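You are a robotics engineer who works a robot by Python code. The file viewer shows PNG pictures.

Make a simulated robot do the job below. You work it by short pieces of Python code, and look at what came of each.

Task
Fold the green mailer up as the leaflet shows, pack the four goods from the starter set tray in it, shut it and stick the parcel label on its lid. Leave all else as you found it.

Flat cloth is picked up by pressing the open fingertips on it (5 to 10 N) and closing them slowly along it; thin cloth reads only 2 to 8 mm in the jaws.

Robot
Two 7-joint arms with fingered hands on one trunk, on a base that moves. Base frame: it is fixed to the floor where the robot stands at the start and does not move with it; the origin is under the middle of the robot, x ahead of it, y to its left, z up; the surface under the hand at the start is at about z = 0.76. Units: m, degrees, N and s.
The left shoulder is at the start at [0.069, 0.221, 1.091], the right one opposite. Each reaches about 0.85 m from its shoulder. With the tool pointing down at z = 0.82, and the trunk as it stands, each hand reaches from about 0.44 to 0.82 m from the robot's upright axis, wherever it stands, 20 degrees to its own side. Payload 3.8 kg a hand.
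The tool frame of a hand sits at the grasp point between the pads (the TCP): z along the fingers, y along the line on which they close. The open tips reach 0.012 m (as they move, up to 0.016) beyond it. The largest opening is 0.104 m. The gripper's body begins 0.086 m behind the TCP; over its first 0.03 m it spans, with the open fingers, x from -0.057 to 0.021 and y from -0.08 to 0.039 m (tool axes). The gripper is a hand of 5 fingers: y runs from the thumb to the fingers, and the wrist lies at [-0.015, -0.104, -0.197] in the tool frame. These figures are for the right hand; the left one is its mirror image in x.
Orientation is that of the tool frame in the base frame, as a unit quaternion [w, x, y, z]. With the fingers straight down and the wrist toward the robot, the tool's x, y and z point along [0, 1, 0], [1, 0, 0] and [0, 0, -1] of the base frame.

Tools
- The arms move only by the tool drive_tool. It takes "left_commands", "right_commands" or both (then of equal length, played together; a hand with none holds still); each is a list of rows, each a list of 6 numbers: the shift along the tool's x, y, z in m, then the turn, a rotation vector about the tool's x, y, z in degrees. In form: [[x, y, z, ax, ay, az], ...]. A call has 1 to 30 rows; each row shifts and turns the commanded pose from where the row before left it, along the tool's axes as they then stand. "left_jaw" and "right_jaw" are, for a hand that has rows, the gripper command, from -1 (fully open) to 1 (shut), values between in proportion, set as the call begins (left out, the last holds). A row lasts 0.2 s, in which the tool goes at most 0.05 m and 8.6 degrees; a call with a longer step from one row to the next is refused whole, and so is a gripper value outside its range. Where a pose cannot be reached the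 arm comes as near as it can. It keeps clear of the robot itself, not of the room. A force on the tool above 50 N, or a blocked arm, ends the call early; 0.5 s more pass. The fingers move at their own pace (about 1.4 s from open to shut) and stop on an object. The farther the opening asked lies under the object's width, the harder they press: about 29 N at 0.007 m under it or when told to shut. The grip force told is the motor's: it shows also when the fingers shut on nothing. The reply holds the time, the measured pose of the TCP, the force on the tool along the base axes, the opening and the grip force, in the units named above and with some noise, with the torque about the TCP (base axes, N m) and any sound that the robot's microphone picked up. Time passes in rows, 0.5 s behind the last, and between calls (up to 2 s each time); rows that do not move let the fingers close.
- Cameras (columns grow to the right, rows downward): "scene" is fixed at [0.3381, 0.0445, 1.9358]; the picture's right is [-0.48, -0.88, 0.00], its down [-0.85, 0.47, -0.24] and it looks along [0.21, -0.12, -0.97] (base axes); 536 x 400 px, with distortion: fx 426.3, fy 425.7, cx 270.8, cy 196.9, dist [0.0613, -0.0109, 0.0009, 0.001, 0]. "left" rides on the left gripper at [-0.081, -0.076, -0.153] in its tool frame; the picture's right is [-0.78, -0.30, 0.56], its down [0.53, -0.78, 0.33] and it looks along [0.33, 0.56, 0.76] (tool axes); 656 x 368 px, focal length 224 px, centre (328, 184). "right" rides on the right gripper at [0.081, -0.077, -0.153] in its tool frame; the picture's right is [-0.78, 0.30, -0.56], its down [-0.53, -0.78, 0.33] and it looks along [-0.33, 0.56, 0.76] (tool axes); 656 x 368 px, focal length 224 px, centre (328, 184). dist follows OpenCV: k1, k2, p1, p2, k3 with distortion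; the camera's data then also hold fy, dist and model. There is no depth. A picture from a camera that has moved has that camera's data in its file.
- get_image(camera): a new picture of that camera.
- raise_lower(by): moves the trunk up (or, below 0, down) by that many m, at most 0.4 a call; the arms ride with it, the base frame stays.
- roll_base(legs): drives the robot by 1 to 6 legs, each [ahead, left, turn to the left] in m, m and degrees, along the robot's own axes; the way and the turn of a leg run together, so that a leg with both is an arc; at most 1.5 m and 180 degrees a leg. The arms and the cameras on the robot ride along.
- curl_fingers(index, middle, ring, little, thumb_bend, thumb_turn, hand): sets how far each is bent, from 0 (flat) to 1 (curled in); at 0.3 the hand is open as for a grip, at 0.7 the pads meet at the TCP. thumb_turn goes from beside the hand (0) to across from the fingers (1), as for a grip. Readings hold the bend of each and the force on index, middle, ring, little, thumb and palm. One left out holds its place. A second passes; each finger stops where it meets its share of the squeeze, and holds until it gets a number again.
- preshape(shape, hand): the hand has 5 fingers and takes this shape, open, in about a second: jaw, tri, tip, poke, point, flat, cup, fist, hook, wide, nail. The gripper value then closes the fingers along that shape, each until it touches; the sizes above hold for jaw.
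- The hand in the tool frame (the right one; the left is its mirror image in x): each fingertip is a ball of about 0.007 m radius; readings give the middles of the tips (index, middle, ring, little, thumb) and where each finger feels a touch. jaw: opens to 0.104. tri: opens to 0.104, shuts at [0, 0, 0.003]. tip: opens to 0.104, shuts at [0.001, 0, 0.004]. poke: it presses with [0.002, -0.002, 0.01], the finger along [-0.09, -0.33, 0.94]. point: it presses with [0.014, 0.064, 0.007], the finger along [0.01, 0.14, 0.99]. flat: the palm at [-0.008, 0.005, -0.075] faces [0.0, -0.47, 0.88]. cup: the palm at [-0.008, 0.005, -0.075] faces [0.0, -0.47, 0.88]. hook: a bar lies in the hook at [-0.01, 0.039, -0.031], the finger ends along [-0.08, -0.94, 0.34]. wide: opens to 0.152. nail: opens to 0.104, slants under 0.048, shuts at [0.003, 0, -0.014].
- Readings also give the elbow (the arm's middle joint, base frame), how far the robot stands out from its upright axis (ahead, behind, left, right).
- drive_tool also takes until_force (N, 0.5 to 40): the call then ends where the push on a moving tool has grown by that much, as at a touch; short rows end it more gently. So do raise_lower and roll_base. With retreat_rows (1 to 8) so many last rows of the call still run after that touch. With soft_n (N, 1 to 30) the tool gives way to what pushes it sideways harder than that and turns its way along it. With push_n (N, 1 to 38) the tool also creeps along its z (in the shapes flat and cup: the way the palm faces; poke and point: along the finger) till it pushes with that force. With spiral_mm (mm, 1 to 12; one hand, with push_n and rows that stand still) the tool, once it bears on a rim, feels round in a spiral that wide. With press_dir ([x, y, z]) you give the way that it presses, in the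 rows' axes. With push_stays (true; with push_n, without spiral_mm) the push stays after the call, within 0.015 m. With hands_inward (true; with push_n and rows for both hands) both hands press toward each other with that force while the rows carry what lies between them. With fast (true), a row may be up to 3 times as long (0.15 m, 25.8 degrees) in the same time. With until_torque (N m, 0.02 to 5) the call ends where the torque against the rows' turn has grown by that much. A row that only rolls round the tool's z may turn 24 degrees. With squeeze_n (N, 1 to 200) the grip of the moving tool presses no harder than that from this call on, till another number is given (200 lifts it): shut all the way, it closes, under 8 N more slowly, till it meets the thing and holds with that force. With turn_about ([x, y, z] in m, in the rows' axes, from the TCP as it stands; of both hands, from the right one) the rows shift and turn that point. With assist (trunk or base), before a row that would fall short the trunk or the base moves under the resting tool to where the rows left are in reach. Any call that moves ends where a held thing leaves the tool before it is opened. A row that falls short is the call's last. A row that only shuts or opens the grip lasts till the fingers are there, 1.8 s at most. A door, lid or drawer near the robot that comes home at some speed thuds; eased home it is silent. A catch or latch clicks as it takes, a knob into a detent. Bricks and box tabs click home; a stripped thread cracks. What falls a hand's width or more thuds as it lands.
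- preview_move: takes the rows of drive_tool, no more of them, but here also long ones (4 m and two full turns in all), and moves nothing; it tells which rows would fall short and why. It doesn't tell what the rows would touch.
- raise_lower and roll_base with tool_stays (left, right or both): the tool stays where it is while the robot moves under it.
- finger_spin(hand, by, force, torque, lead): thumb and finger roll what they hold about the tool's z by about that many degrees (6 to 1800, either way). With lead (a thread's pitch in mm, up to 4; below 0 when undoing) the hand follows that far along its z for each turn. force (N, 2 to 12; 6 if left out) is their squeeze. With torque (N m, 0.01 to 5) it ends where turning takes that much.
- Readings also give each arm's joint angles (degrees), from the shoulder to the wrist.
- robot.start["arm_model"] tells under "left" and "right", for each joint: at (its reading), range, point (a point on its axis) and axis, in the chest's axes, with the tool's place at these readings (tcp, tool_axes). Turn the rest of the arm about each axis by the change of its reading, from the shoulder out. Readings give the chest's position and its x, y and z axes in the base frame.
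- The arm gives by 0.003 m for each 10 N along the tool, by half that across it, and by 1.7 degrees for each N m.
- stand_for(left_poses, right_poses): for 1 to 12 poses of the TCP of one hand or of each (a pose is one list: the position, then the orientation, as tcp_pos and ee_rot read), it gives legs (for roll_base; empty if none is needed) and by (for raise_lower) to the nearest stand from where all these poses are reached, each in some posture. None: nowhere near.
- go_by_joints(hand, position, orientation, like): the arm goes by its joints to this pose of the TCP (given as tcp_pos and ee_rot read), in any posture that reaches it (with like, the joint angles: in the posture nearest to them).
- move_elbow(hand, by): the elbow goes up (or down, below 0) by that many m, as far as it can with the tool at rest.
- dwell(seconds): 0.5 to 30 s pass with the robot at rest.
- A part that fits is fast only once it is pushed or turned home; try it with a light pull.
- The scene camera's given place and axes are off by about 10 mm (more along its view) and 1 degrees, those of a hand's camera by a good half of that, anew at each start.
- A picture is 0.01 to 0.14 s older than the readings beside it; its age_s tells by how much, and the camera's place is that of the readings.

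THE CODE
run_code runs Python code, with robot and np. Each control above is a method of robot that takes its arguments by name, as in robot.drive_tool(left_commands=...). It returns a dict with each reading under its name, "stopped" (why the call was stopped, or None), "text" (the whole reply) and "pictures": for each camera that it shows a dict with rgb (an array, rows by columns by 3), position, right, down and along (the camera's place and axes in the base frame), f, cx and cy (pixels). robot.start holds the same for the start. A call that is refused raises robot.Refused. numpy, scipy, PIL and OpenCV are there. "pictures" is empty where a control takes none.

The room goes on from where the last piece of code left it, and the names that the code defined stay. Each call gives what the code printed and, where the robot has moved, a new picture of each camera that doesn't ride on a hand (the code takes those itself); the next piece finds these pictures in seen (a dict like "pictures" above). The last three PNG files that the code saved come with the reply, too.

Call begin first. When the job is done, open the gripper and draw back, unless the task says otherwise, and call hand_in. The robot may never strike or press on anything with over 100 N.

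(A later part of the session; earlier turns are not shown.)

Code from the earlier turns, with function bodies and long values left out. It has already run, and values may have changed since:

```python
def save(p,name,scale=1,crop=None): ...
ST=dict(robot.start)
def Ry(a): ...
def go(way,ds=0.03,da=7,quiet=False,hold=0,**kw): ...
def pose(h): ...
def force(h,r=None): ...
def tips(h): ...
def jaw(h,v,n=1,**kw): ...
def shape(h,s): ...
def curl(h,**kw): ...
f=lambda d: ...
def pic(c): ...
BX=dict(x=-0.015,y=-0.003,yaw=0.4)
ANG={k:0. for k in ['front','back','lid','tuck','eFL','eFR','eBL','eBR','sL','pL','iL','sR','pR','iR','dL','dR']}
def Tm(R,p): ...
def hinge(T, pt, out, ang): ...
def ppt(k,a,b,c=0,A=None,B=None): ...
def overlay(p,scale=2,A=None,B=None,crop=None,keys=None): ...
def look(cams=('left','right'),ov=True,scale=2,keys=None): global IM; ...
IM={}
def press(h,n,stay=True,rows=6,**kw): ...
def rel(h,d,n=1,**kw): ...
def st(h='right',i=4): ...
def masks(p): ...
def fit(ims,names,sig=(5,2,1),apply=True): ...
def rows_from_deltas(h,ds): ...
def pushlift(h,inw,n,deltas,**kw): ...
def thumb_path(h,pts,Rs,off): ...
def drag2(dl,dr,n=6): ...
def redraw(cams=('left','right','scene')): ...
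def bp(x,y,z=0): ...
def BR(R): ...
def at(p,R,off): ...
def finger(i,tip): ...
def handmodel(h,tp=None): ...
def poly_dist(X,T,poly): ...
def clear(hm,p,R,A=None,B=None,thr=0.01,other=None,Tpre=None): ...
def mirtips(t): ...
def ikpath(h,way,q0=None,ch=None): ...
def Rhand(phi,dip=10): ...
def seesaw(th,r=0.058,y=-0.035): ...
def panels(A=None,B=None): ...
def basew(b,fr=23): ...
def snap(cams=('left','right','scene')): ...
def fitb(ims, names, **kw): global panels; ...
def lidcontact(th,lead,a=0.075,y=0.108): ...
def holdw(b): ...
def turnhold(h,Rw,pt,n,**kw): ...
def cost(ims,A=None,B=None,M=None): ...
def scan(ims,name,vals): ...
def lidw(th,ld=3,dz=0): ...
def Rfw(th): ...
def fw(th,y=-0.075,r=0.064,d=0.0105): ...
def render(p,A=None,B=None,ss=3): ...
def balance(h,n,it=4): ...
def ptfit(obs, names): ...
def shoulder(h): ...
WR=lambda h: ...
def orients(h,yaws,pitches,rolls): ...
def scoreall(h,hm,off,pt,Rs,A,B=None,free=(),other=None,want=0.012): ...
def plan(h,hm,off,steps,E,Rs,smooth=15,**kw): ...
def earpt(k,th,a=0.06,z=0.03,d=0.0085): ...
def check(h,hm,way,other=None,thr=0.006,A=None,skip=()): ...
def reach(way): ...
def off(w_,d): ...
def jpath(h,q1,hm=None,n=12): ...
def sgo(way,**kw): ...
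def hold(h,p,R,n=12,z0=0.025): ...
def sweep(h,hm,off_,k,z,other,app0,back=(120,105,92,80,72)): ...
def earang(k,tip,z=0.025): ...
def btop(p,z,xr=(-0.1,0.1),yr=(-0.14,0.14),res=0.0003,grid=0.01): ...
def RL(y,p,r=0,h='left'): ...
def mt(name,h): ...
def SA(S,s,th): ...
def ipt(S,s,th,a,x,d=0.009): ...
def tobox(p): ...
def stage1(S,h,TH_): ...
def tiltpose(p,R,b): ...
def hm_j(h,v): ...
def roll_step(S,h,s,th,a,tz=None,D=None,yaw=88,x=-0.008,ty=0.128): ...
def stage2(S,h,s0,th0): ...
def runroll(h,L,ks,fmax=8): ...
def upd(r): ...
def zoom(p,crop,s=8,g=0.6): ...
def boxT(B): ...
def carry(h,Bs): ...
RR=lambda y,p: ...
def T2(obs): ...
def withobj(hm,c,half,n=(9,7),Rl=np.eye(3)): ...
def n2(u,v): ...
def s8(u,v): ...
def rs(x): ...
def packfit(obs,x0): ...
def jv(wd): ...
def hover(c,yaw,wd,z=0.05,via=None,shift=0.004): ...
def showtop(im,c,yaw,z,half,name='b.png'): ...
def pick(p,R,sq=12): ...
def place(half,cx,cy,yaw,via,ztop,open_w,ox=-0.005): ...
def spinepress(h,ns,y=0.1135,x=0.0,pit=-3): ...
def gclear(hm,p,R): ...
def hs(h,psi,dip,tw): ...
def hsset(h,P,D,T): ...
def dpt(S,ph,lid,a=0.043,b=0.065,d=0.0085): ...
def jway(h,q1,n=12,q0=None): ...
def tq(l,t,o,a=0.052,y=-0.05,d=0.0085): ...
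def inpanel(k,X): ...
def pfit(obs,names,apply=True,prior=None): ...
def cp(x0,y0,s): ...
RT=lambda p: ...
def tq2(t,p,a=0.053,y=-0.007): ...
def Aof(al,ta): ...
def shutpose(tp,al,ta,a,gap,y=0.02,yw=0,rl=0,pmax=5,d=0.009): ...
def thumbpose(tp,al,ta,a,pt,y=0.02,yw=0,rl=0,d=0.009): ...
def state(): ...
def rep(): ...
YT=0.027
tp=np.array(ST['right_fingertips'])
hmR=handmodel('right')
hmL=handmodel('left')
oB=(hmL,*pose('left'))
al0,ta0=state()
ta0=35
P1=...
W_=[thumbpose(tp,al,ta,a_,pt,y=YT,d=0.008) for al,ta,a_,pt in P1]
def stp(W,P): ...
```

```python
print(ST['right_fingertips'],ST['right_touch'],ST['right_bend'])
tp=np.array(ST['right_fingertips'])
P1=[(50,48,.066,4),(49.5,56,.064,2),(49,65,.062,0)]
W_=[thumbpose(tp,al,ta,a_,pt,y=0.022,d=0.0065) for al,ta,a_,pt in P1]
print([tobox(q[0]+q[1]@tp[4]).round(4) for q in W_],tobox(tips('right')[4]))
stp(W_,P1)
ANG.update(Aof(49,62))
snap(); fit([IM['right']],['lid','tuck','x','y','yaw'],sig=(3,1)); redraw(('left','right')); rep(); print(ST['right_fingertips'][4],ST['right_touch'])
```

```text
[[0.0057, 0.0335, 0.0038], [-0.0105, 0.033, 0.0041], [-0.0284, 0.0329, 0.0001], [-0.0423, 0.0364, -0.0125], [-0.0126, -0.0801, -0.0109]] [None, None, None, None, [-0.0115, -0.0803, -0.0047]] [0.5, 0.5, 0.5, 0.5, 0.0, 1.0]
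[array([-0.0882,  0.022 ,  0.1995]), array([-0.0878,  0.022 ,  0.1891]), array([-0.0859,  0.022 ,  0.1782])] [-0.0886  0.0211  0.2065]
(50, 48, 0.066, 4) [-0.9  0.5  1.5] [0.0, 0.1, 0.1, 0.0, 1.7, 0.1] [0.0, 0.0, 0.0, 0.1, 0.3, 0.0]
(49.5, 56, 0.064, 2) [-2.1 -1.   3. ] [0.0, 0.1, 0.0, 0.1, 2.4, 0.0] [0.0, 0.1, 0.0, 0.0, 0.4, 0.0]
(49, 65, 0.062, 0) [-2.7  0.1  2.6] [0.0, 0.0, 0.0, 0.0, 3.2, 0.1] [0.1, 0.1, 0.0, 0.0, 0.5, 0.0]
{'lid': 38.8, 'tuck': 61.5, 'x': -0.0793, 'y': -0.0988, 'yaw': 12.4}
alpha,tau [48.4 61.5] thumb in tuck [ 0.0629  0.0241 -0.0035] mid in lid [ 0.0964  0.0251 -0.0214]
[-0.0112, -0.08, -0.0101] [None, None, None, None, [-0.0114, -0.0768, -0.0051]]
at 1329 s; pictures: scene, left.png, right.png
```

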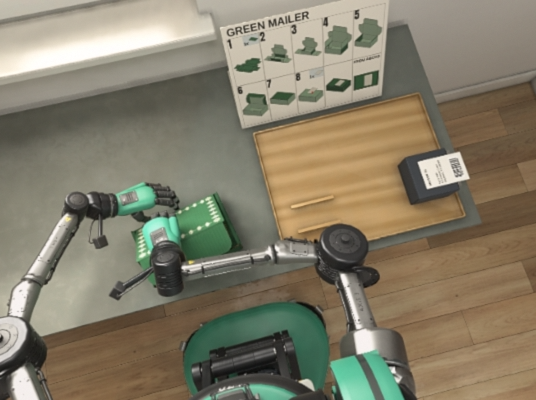

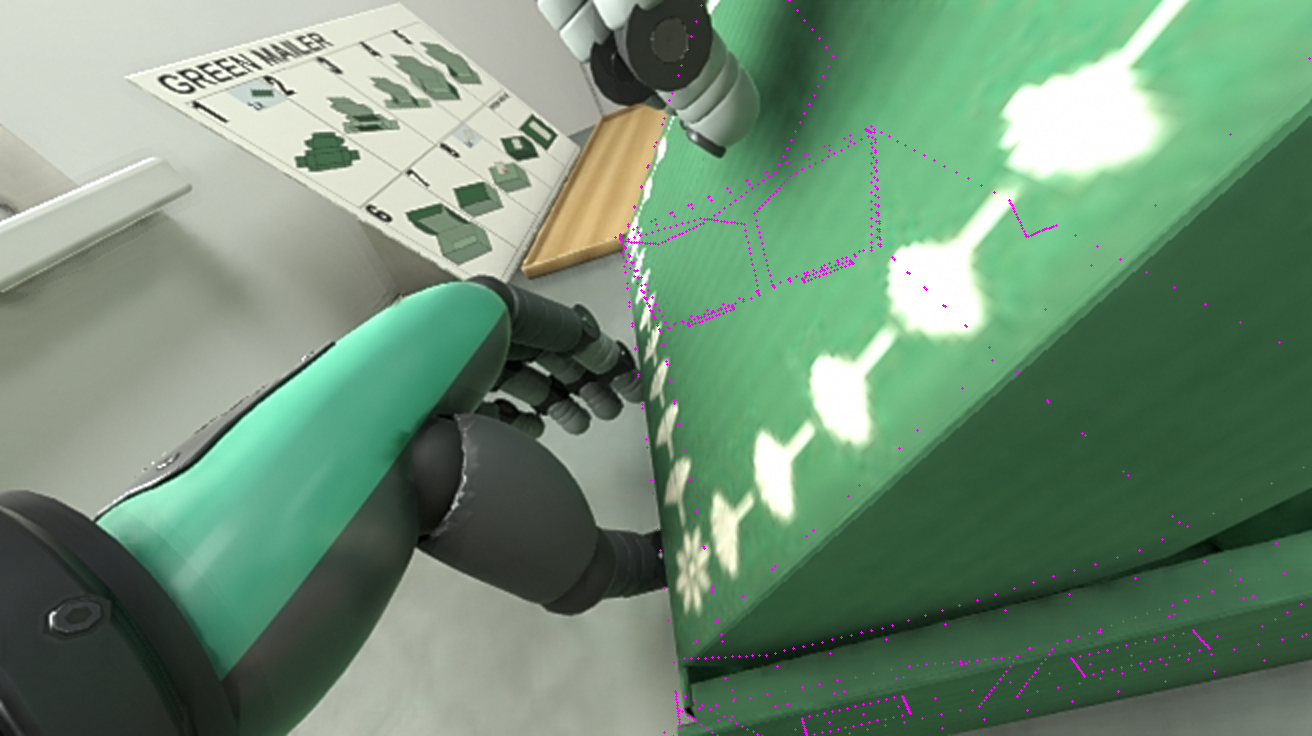

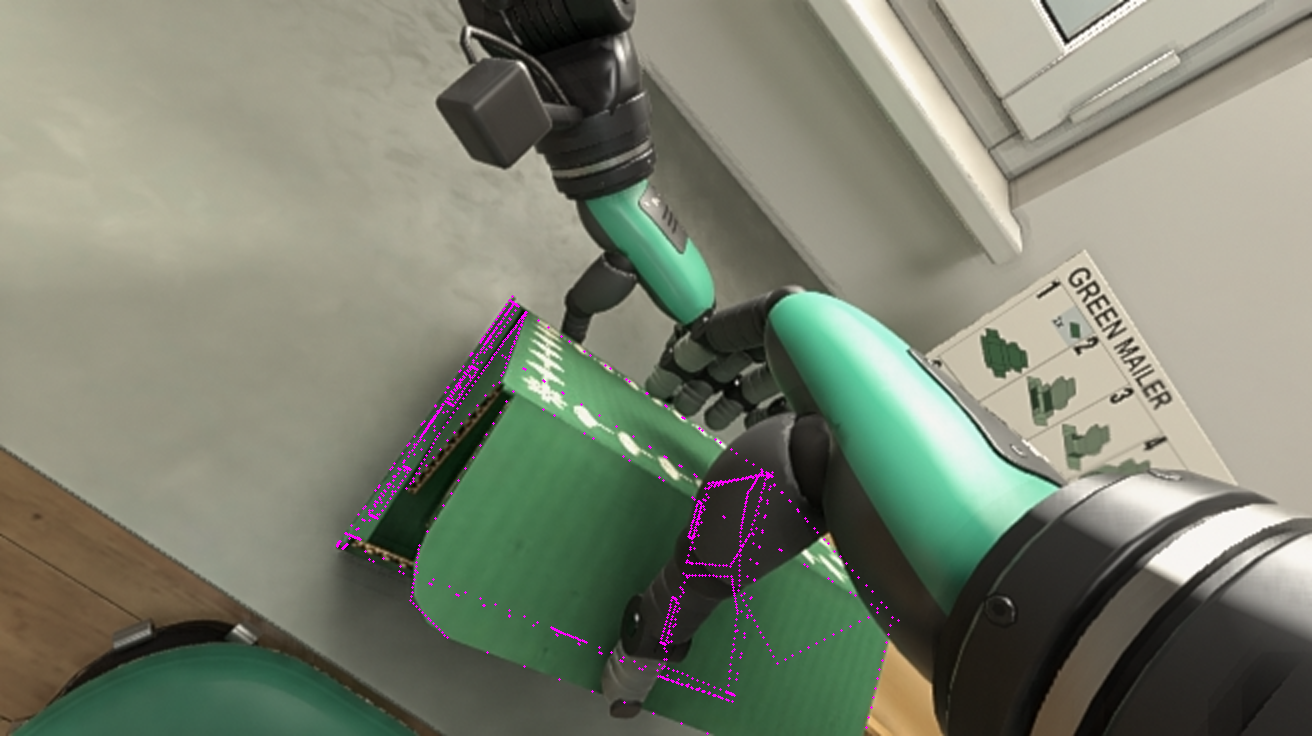

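```python
tp=np.array(ST['right_fingertips']); hmR=handmodel('right')
P1=[(48,70,.062,-3),(48,79,.061,-8),(47.5,89,.060,-14),(47,98,.059,-20)]
W_=[thumbpose(tp,al,ta,a_,pt,y=0.024,d=0.0045) for al,ta,a_,pt in P1]
for q,(al,ta,a_,pt) in zip(W_,P1): print(al,ta,clear(hmR,*q,A=Aof(al,ta),thr=0.008,other=oB))
assert reach({'right':W_})
stp(W_,P1)
ANG.update(Aof(47,96))
snap(); fit([IM['right']],['lid','tuck','x','y','yaw'],sig=(3,1)); redraw(); rep(); print(ST['right_fingertips'][4],ST['right_touch'])
```

```text
48 70 [(-4, 'tuck', 'thumbtip'), (6, 'tuck', 'thumb')]
48 79 [(-4, 'tuck', 'thumbtip'), (5, 'tuck', 'thumb')]
47.5 89 [(-4, 'tuck', 'thumbtip'), (3, 'tuck', 'thumb')]
47 98 [(-4, 'tuck', 'thumbtip'), (2, 'tuck', 'thumb')]
(48, 70, 0.062, -3) [-2.2 -1.2  2.2] [0.0, 0.0, 0.0, 0.0, 3.5, 0.0] [0.0, 0.0, 0.0, 0.1, 0.8, 0.0]
(48, 79, 0.061, -8) [-3.1 -0.5  1.8] [0.0, 0.1, 0.1, 0.1, 3.5, 0.1] [0.0, 0.0, 0.0, 0.1, 1.2, 0.0]
(47.5, 89, 0.06, -14) [-1.9  0.   2.2] [0.0, 0.0, 0.0, 0.0, 3.3, 0.0] [0.1, 0.0, 0.0, 0.0, 1.8, 0.0]
(47, 98, 0.059, -20) [-2.6 -0.5  1.9] [0.0, 0.0, 0.1, 0.1, 3.3, 0.1] [0.0, 0.1, 0.1, 0.0, 2.3, 0.0]
{'lid': 40.0, 'tuck': 97.7, 'x': -0.0795, 'y': -0.0989, 'yaw': 12.2}
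alpha,tau [47.1 97.7] thumb in tuck [ 0.0588  0.023  -0.005 ] mid in lid [ 0.0879  0.0237 -0.0387]
[-0.0105, -0.0796, -0.0114] [None, None, None, None, [-0.0105, -0.0769, -0.0056]]
at 1333 s; pictures: scene, left.png, right.png, scene.png
```

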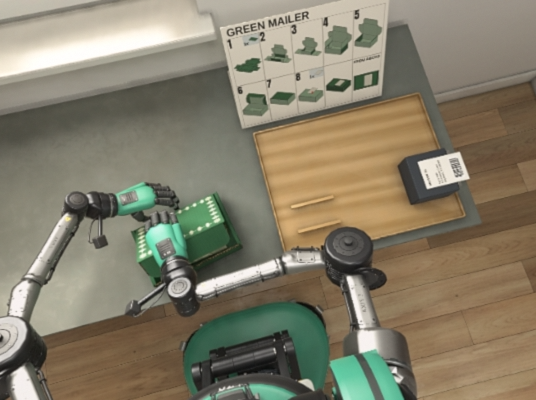

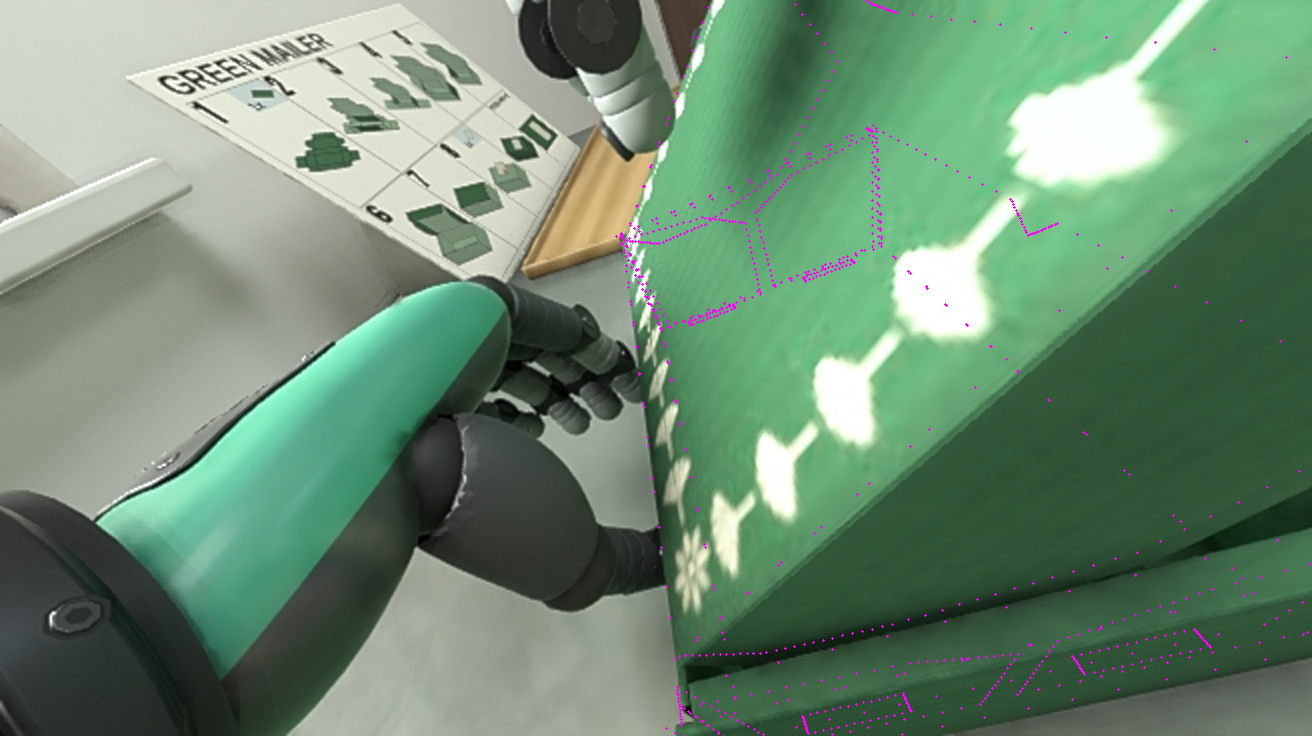

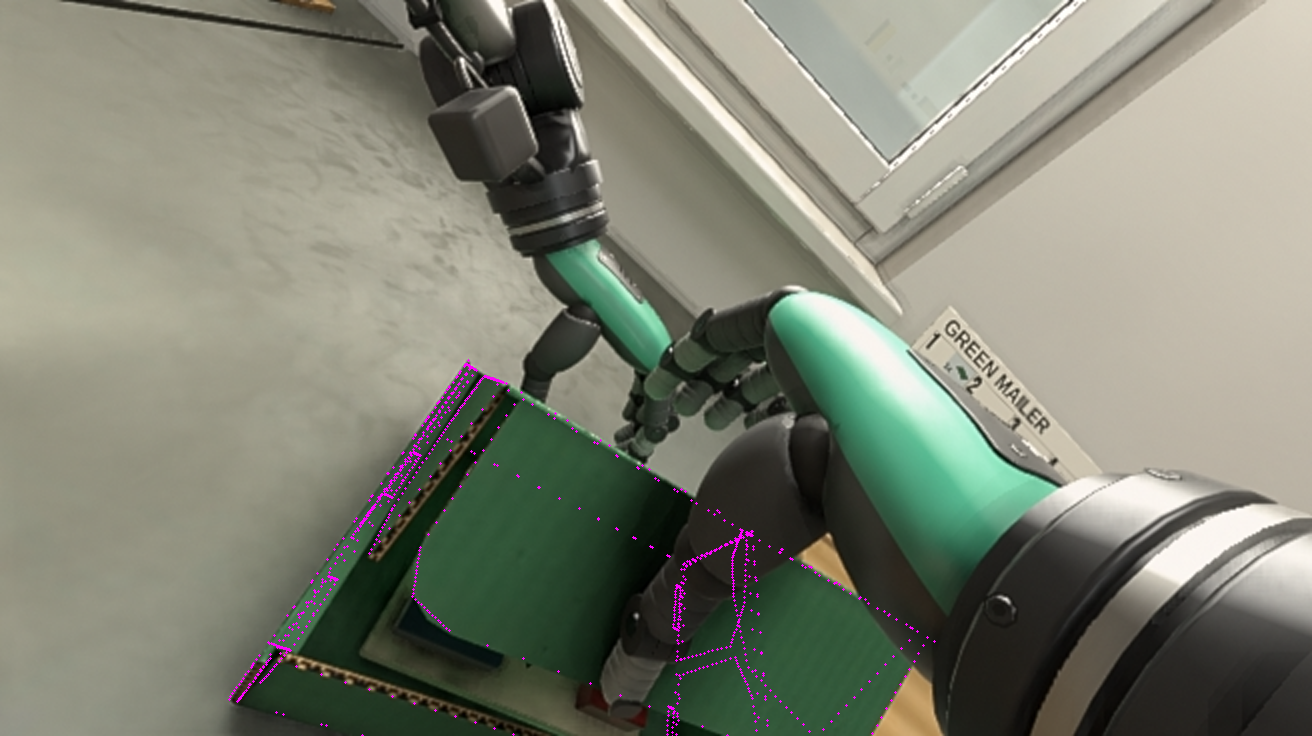

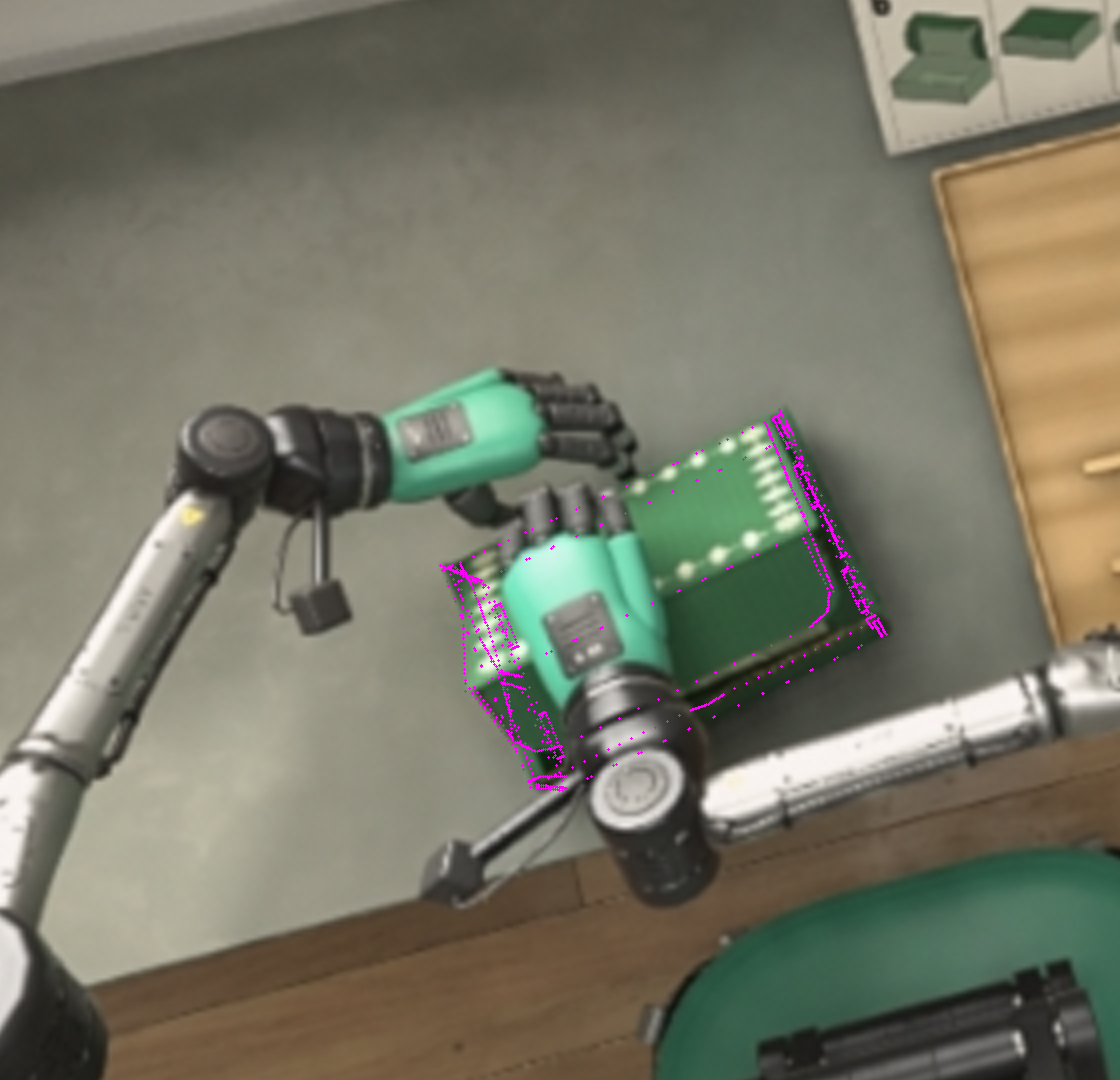

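```python
P1=[(47.5,88,.060,-14),(48,77,.060,-10),(50,66,.060,-6),(54,58,.059,-4)]
W_=[thumbpose(tp,al,ta,a_,pt,y=0.024,d=0.0045) for al,ta,a_,pt in P1]
assert reach({'right':W_}); stp(W_,P1)
r=rel('right',BR(np.eye(3))@[0.0,0,0.03],6); r=rel('right',BR(np.eye(3))@[-0.025,0,0.01],3)
print(ST['right_finger forces'])
ANG.update(Aof(57,62))
snap(('right',)); fit([IM['right']],['lid','tuck','x','y','yaw'],sig=(5,3,1)); rep()
print(clear(hm_j('right',0.0),*pose('right'),thr=0.02))
redraw(('right',))
```

```text
(47.5, 88, 0.06, -14) [-1.4 -0.4  1.3] [0.0, 0.0, 0.0, 0.0, 2.2, 0.1] [0.1, 0.0, 0.0, 0.1, 2.0, 0.0]
(48, 77, 0.06, -10) [-0.1 -1.2  1.5] [0.0, 0.0, 0.0, 0.0, 1.1, 0.0] [0.0, 0.1, 0.1, 0.0, 1.7, 0.1]
(50, 66, 0.06, -6) [-0.5  0.3  0.5] [0.0, 0.0, 0.0, 0.0, 0.2, 0.0] [0.0, 0.1, 0.0, 0.0, 0.8, 0.0]
(54, 58, 0.059, -4) [-0.3 -0.7 -0.3] [0.0, 0.0, 0.0, 0.0, 0.0, 0.0] [0.0, 0.0, 0.0, 0.0, 0.0, 0.0]
[0.1, 0.0, 0.0, 0.0, 0.0, 0.1]
{'lid': 28.9, 'tuck': 56.7, 'x': -0.0774, 'y': -0.0981, 'yaw': 12.7}
alpha,tau [58.2 56.7] thumb in tuck [ 0.0977  0.0101 -0.0431] mid in lid [ 0.1648  0.0232 -0.0303]
[(16, 'tuck', 'thumbtip')]
at 1340 s; pictures: scene, right.png
```

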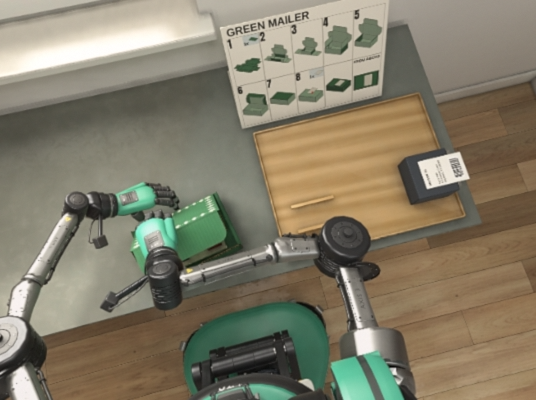

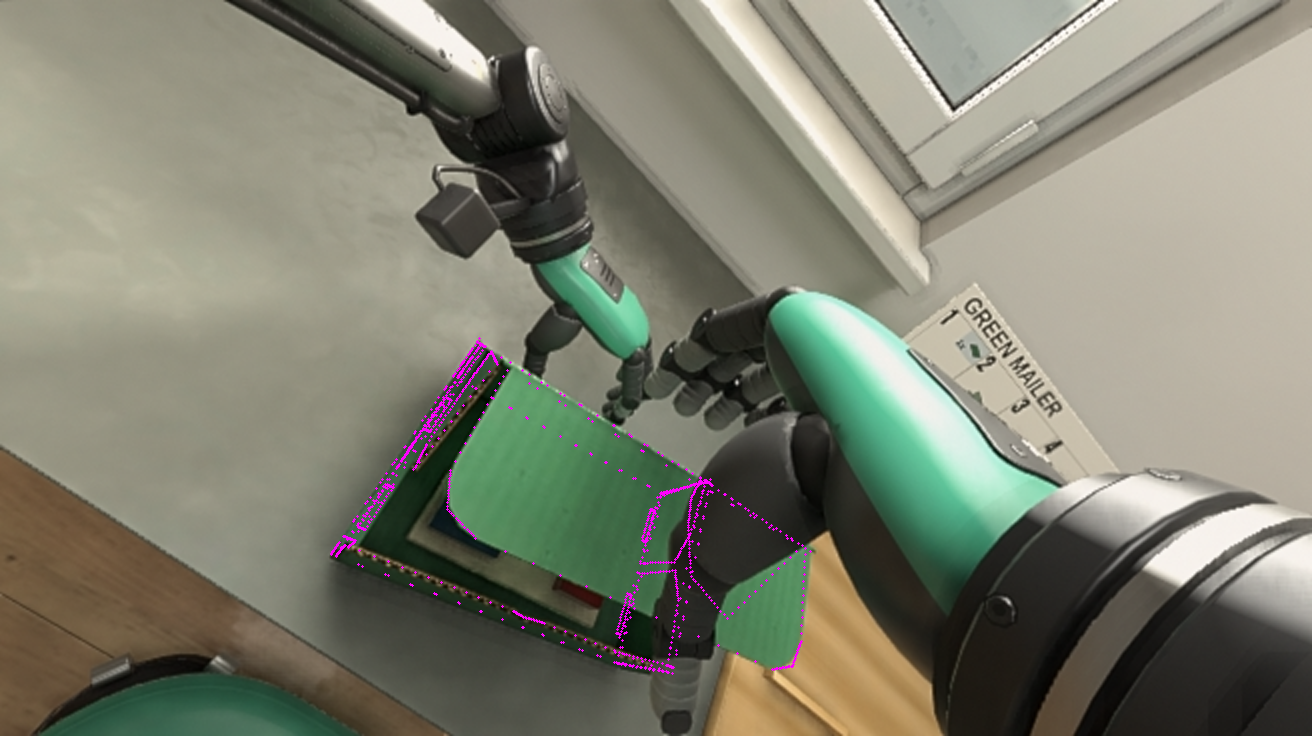

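```python
r=rel('right',[0,0,0.02],2); shape('right','jaw'); jaw('right',0.0); tp=np.array(ST['right_fingertips']); hmR=handmodel('right'); print(tp)
BX.update(x=-0.0785,y=-0.0985,yaw=12.4); ANG['lid']+=0.5
al0,ta0=state(); YT=0.028
P2=[(al0,ta0,.055),(55,63,.054),(52,72,.053),(48,82,.051),(44,92,.049),(39,100,.0475)]
def mk(P,gap=0.003,d=0.009): 
    return [thumbpose(tp,al,ta,a_,min(shutpose(tp,al,ta,a_,gap,y=YT,d=d),0),y=YT,d=d) for al,ta,a_ in P]
W_=mk(P2)
for q,(al,ta,a_) in zip(W_,P2): print(round(al),round(ta),clear(hmR,*q,A=Aof(al,ta),thr=0.008,other=oB))
assert reach({'right':[off(W_[0],[0,0,0.02])]+W_})
r=go({'right':[off(W_[0],[0,0,0.025]),off(W_[0],[0,0,0.007])]},ds=0.01)
stp(W_,P2)
ANG.update(Aof(39,99))
snap(); fit([IM['right']],['lid','tuck','x','y','yaw'],sig=(3,1)); redraw(); rep(); print(ST['right_fingertips'][4],ST['right_touch'])
```

```text
[[ 0.0058  0.0324  0.0036]
 [-0.0111  0.0318  0.0043]
 [-0.026   0.0341 -0.0006]
 [-0.0415  0.0362 -0.0125]
 [ 0.0007 -0.0327  0.0026]]
58 57 [(0, 'tuck', 'thumbtip'), (5, 'lid', 'middletip'), (5, 'tuck', 'middletip'), (6, 'lid', 'indextip'), (6, 'tuck', 'indextip')]
55 63 [(0, 'tuck', 'thumbtip'), (3, 'lid', 'middletip'), (3, 'tuck', 'middletip'), (4, 'lid', 'indextip'), (4, 'tuck', 'indextip'), (8, 'lid', 'ringtip'), (8, 'tuck', 'ringtip')]
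52 72 [(0, 'tuck', 'thumbtip'), (3, 'lid', 'middletip'), (3, 'tuck', 'middletip'), (4, 'lid', 'indextip'), (4, 'tuck', 'indextip'), (7, 'lid', 'ringtip'), (7, 'tuck', 'ringtip')]
48 82 [(0, 'tuck', 'thumbtip'), (3, 'lid', 'middletip'), (4, 'lid', 'indextip'), (5, 'tuck', 'middletip'), (6, 'tuck', 'indextip'), (7, 'lid', 'ringtip'), (7, 'tuck', 'ringtip')]
44 92 [(0, 'tuck', 'thumbtip'), (3, 'lid', 'middletip'), (4, 'lid', 'indextip'), (7, 'lid', 'ringtip')]
39 100 [(0, 'tuck', 'thumbtip'), (3, 'lid', 'middletip'), (4, 'lid', 'indextip'), (7, 'lid', 'ringtip')]
right p [-0.1108 -0.079   0.2235] F [-0.   0.2  0.8] w 0.0519 g 0.1 ff [0.1, 0.1, 0.1, 0.0, 0.0, 0.1] j [67, 13, -75, 112, 32, -98, 72]
(np.float64(57.73752835735177), np.float64(56.658228402969506), 0.055) [-1.2 -0.  -0.6] [0.1, 0.0, 0.0, 0.0, 0.0, 0.0] [0.0, 0.0, 0.0, 0.0, 0.0, 0.0]
(55, 63, 0.054) [-1.6 -1.   1.9] [0.0, 0.1, 0.1, 0.1, 0.8, 0.0] [0.1, 0.0, 0.0, 0.0, 0.1, 0.1]
(52, 72, 0.053) [-1.1  0.2  1.5] [0.0, 0.0, 0.0, 0.0, 1.2, 0.0] [0.0, 0.1, 0.0, 0.0, 0.3, 0.0]
(48, 82, 0.051) [-0.9  0.2  1.6] [0.1, 0.2, 0.0, 0.0, 1.8, 0.0] [0.0, 0.1, 0.0, 0.0, 0.2, 0.0]
(44, 92, 0.049) [-1.4 -0.3  1.1] [0.2, 0.4, 0.0, 0.0, 2.1, 0.0] [0.1, 0.0, 0.1, 0.0, 0.4, 0.1]
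(39, 100, 0.0475) [-2.3 -0.2  2.9] [0.1, 0.2, 0.1, 0.0, 3.0, 0.1] [0.0, 0.1, 0.0, 0.0, 0.4, 0.0]
{'lid': 45.6, 'tuck': 98.3, 'x': -0.0791, 'y': -0.0998, 'yaw': 12.2}
alpha,tau [41.6 98.3] thumb in tuck [ 0.0565  0.0268 -0.0059] mid in lid [ 0.1244  0.0168 -0.0061]
[-0.0009, -0.0343, 0.0038] [None, None, None, None, [-0.0004, -0.0312, 0.008]]
at 1353 s; pictures: scene, left.png, right.png, scene.png
```

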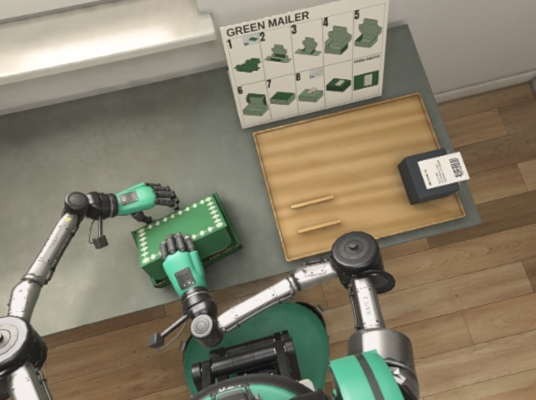

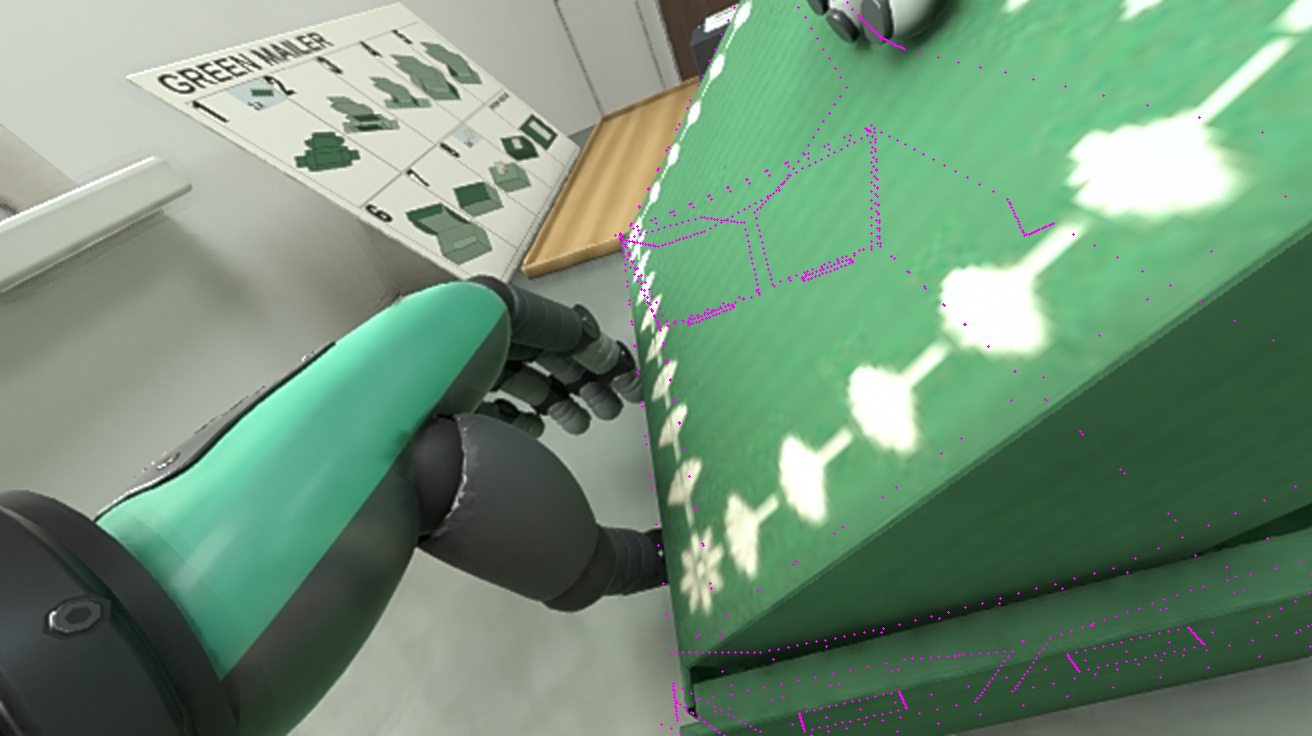

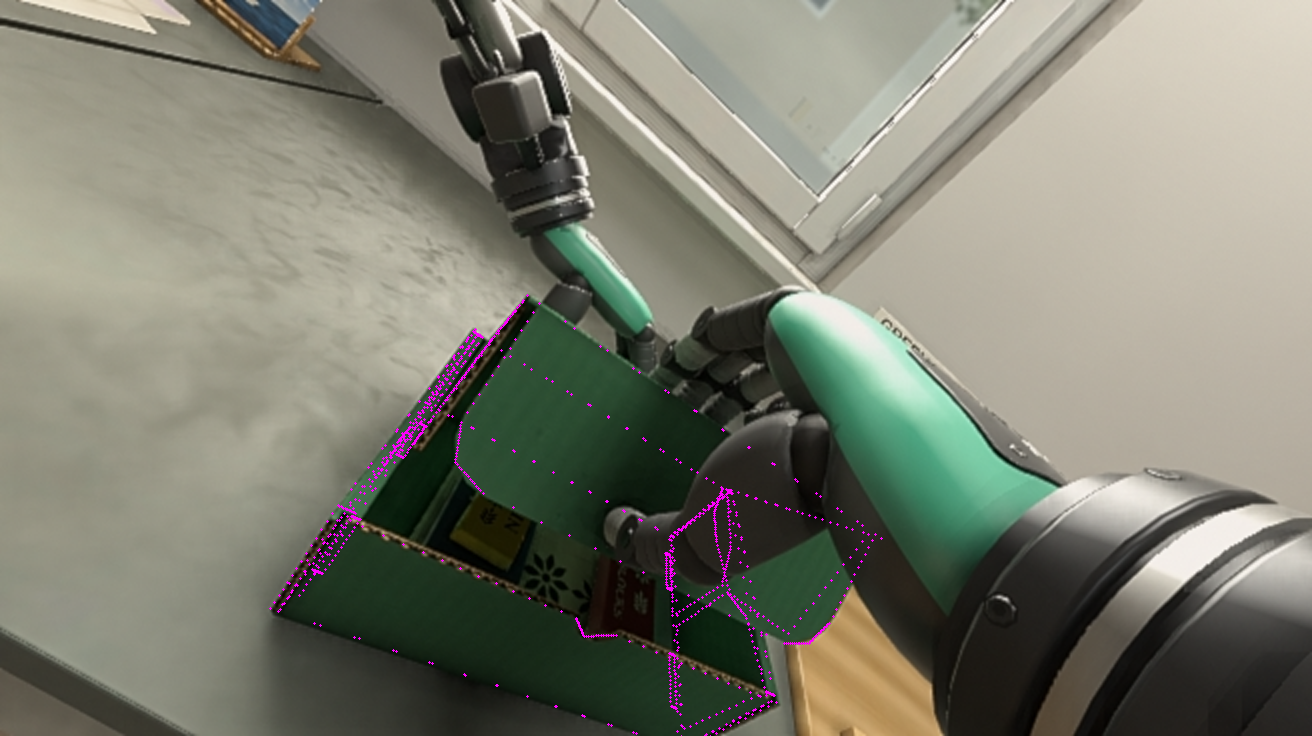

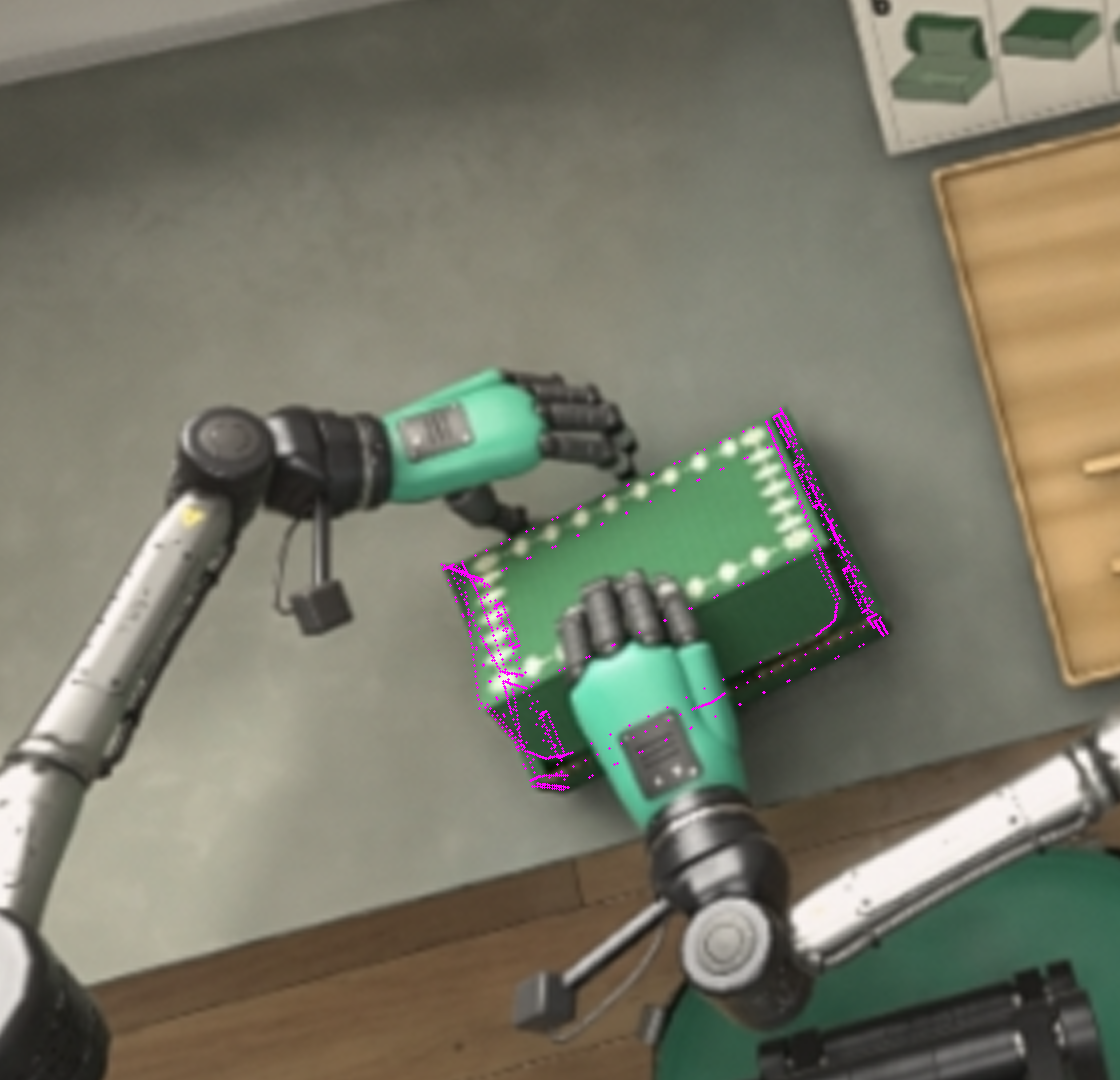

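```python
tp=np.array(ST['right_fingertips']); hmR=handmodel('right')
P2=[(39.5,100,.053),(37,102,.049),(34,104,.046),(31,105,.0445)]
W_=mk(P2,gap=-0.002,d=0.006)
for q,(al,ta,a_) in zip(W_,P2): print(round(al),round(ta),clear(hmR,*q,A=Aof(al,ta),thr=0.008,other=oB),tobox(ppt('tuck',.068,0,0,Aof(al,ta))).round(4))
assert reach({'right':W_})
stp(W_,P2)
ANG.update(Aof(31,104))
snap(); fit([IM['right']],['lid','tuck','x','y','yaw'],sig=(3,1)); redraw(('left','right')); rep(); print(ST['right_fingertips'][4],ST['right_touch'])
save(zoom(IM['right'],(130,130,420,368),4),'z.png')
```

```text
40 100 [(-3, 'tuck', 'thumbtip'), (-2, 'lid', 'middletip'), (-1, 'lid', 'indextip'), (2, 'lid', 'ringtip')] [-0.0752  0.      0.1122]
37 102 [(-3, 'tuck', 'thumbtip'), (-2, 'lid', 'middletip'), (-1, 'lid', 'indextip'), (2, 'lid', 'ringtip')] [-0.0745  0.      0.1046]
34 104 [(-3, 'tuck', 'thumbtip'), (-2, 'lid', 'middletip'), (-1, 'lid', 'indextip'), (3, 'lid', 'ringtip')] [-0.0735  0.      0.096 ]
31 105 [(-3, 'tuck', 'thumbtip'), (-2, 'lid', 'middletip'), (-1, 'lid', 'indextip'), (3, 'lid', 'ringtip')] [-0.0732  0.      0.088 ]
(39.5, 100, 0.053) [-2.4 -0.7  2.6] [0.8, 1.0, 0.0, 0.0, 2.6, 0.0] [0.1, 0.1, 0.0, 0.0, 0.7, 0.0]
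(37, 102, 0.049) [-1.8 -1.2  3.2] [1.0, 2.4, 0.1, 0.0, 3.2, 0.0] [0.0, 0.0, 0.1, 0.1, 1.2, 0.1]
(34, 104, 0.046) [-3.6  0.9  4.5] [2.7, 2.1, 0.0, 0.1, 3.5, 0.0] [0.1, 0.1, 0.1, 0.2, 1.8, 0.0]
(31, 105, 0.0445) [-2.6  1.1  3. ] [1.6, 2.9, 0.0, 0.0, 3.4, 0.0] [0.3, 0.0, 0.1, 0.0, 1.9, 0.0]
{'lid': 57.8, 'tuck': 106.2, 'x': -0.0788, 'y': -0.1004, 'yaw': 12.7}
alpha,tau [ 29.3 106.2] thumb in tuck [ 0.0392  0.0299 -0.0057] mid in lid [ 0.0991  0.0186 -0.0104]
[-0.0005, -0.0344, 0.0032] [[0.0055, 0.0277, 0.0064], [-0.0133, 0.0313, 0.0102], None, None, [0.0002, -0.0286, 0.0068]]
at 1358 s; pictures: scene, left.png, right.png, z.png
```

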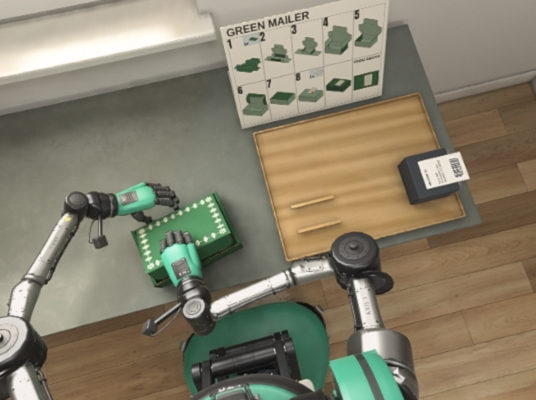

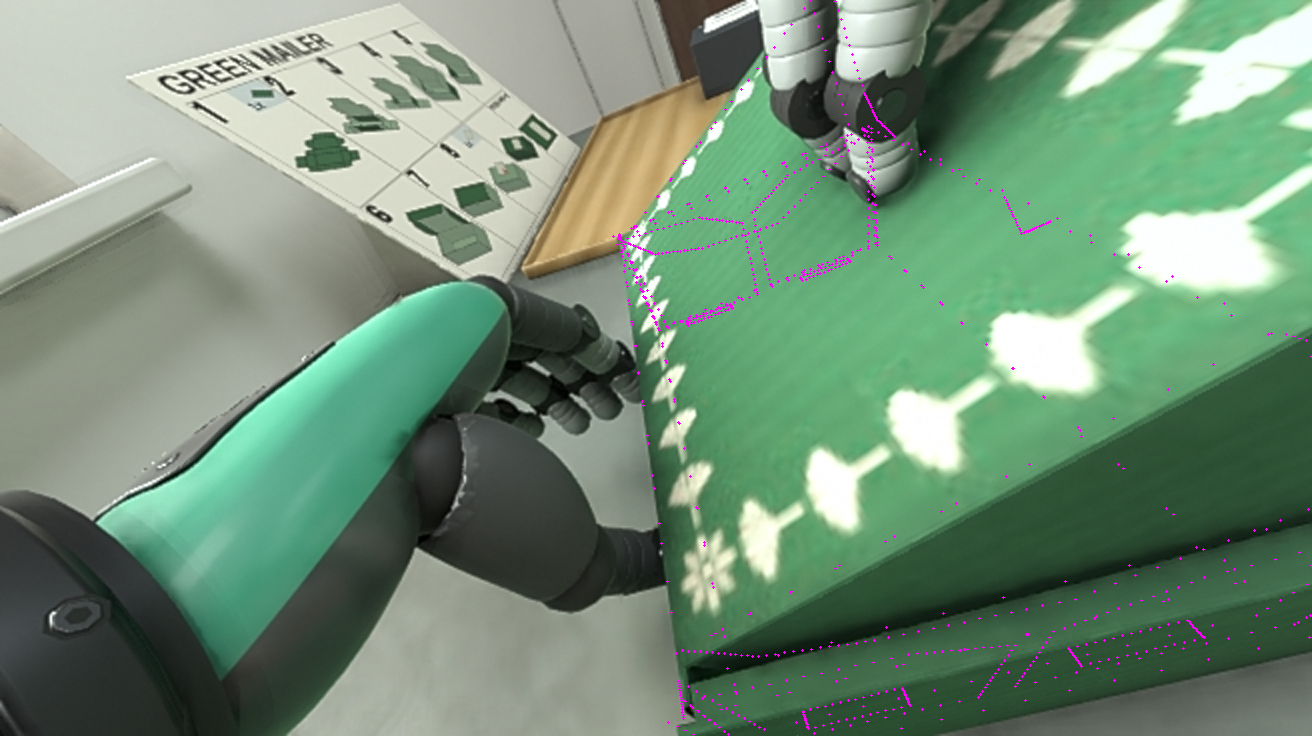

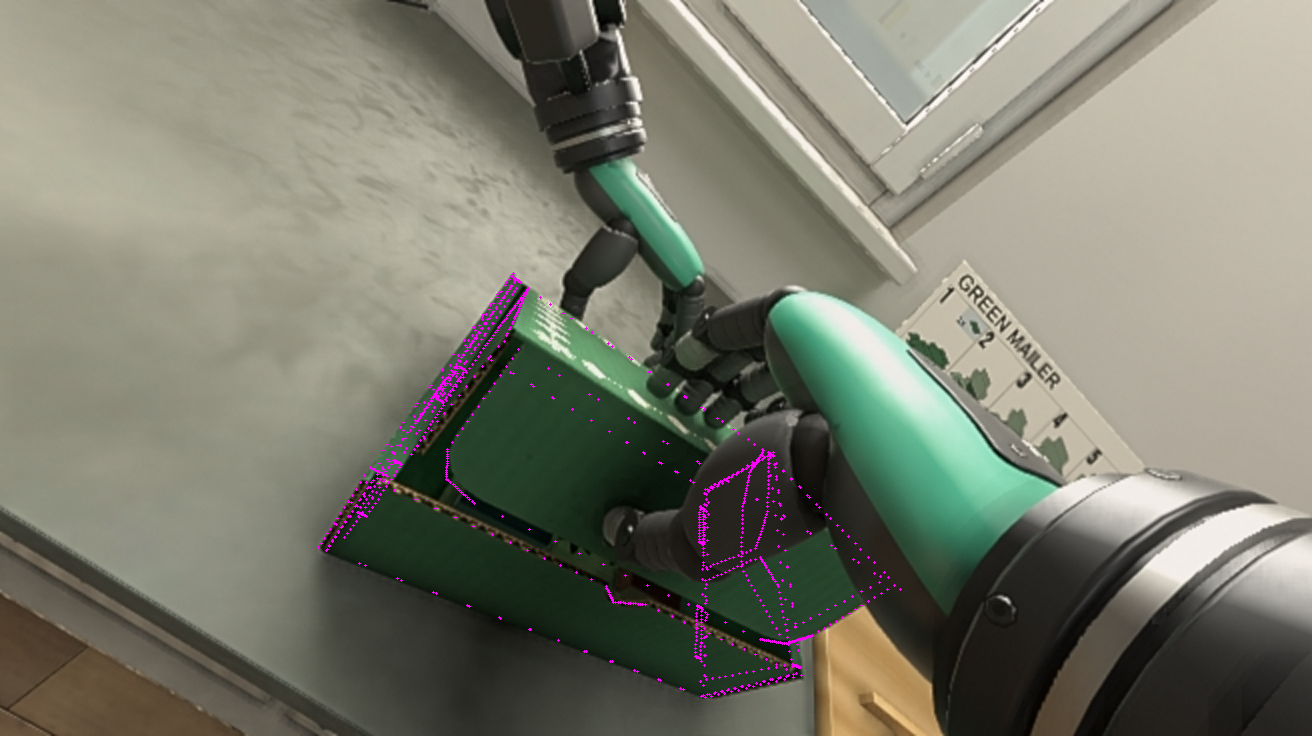

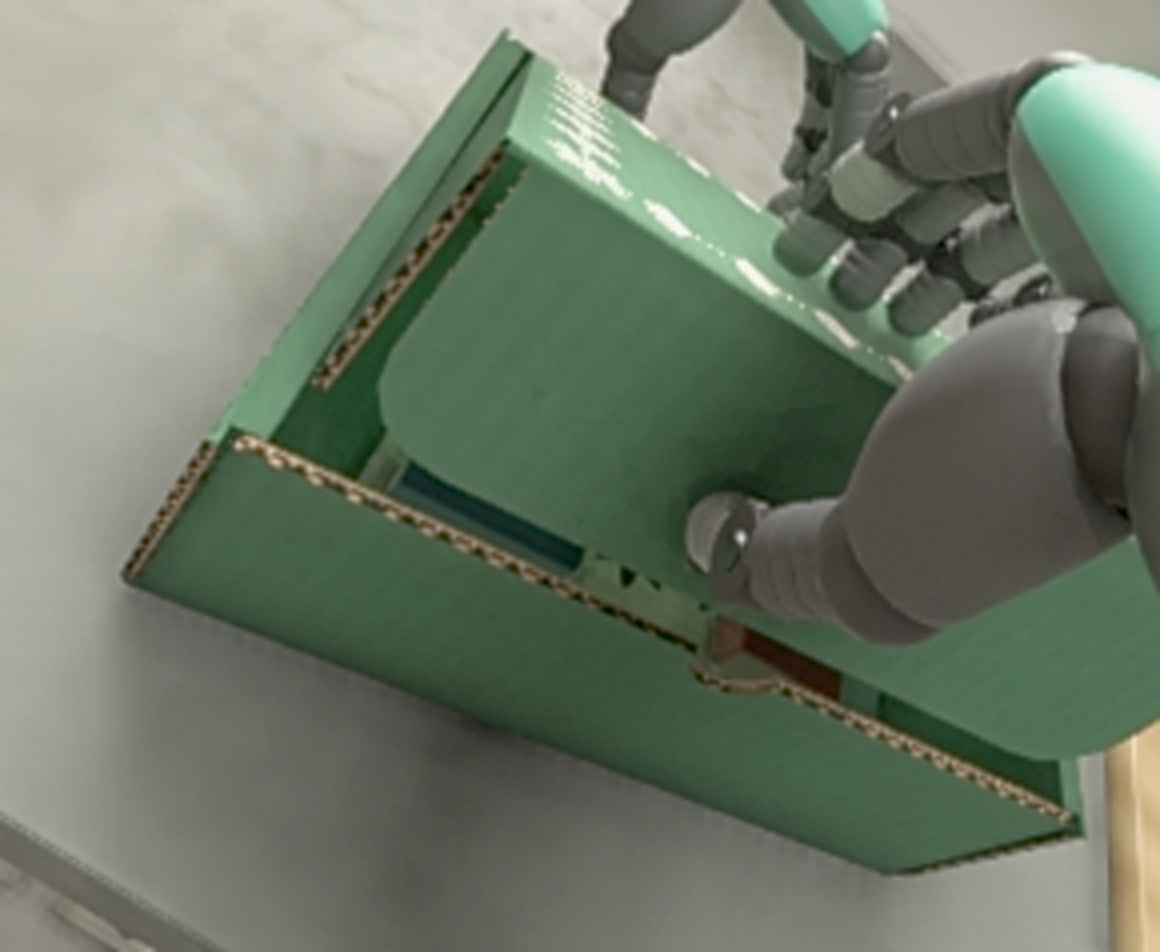

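```python
def abouthinge(q,deg):
    H=ppt('lid',0,0,0); R=BR(np.eye(3))@Ry(-deg)@BR(np.eye(3)).T
    return (H+R@(q[0]-H),R@q[1])
p0=pose('right')
print(tobox(p0[0]),tobox(abouthinge(p0,3)[0]))
q1=off(abouthinge(p0,2),[0.0008,0,0])
for dg in (0,2,4):
    q=abouthinge(q1,dg)
    r=go({'right':[q]},ds=0.002,da=1,hold=2,quiet=True); print(dg,(BR(np.eye(3)).T@force('right')).round(1),ST['right_finger forces'],ST['left_finger forces'])
    if force('right')[2]>8 or r['stopped']: break
ANG['lid']+=5
snap(); fit([IM['right']],['lid','tuck','x','y','yaw'],sig=(3,1)); redraw(('right',)); rep()
save(zoom(IM['right'],(130,110,420,368),4),'z.png')
```

```text
[-0.0395  0.0302  0.1268] [-0.042   0.0302  0.1208]
0 [-3.7  0.5  4.4] [1.2, 3.3, 0.0, 0.0, 3.3, 0.0] [0.8, 0.0, 0.1, 0.0, 1.7, 0.0]
2 [-1.4 -1.   2.1] [1.5, 1.7, 0.0, 0.0, 2.6, 0.1] [0.4, 0.0, 0.1, 0.0, 2.0, 0.1]
4 [-0.5 -0.5  1.5] [0.4, 1.6, 0.0, 0.0, 2.6, 0.1] [0.2, 0.0, 0.0, 0.0, 1.7, 0.1]
{'lid': 62.1, 'tuck': 108.7, 'x': -0.0782, 'y': -0.1003, 'yaw': 12.7}
alpha,tau [ 25.  108.7] thumb in tuck [ 0.0444  0.0304 -0.0053] mid in lid [ 0.0952  0.0195 -0.0073]
at 1362 s; pictures: scene, right.png, z.png
```

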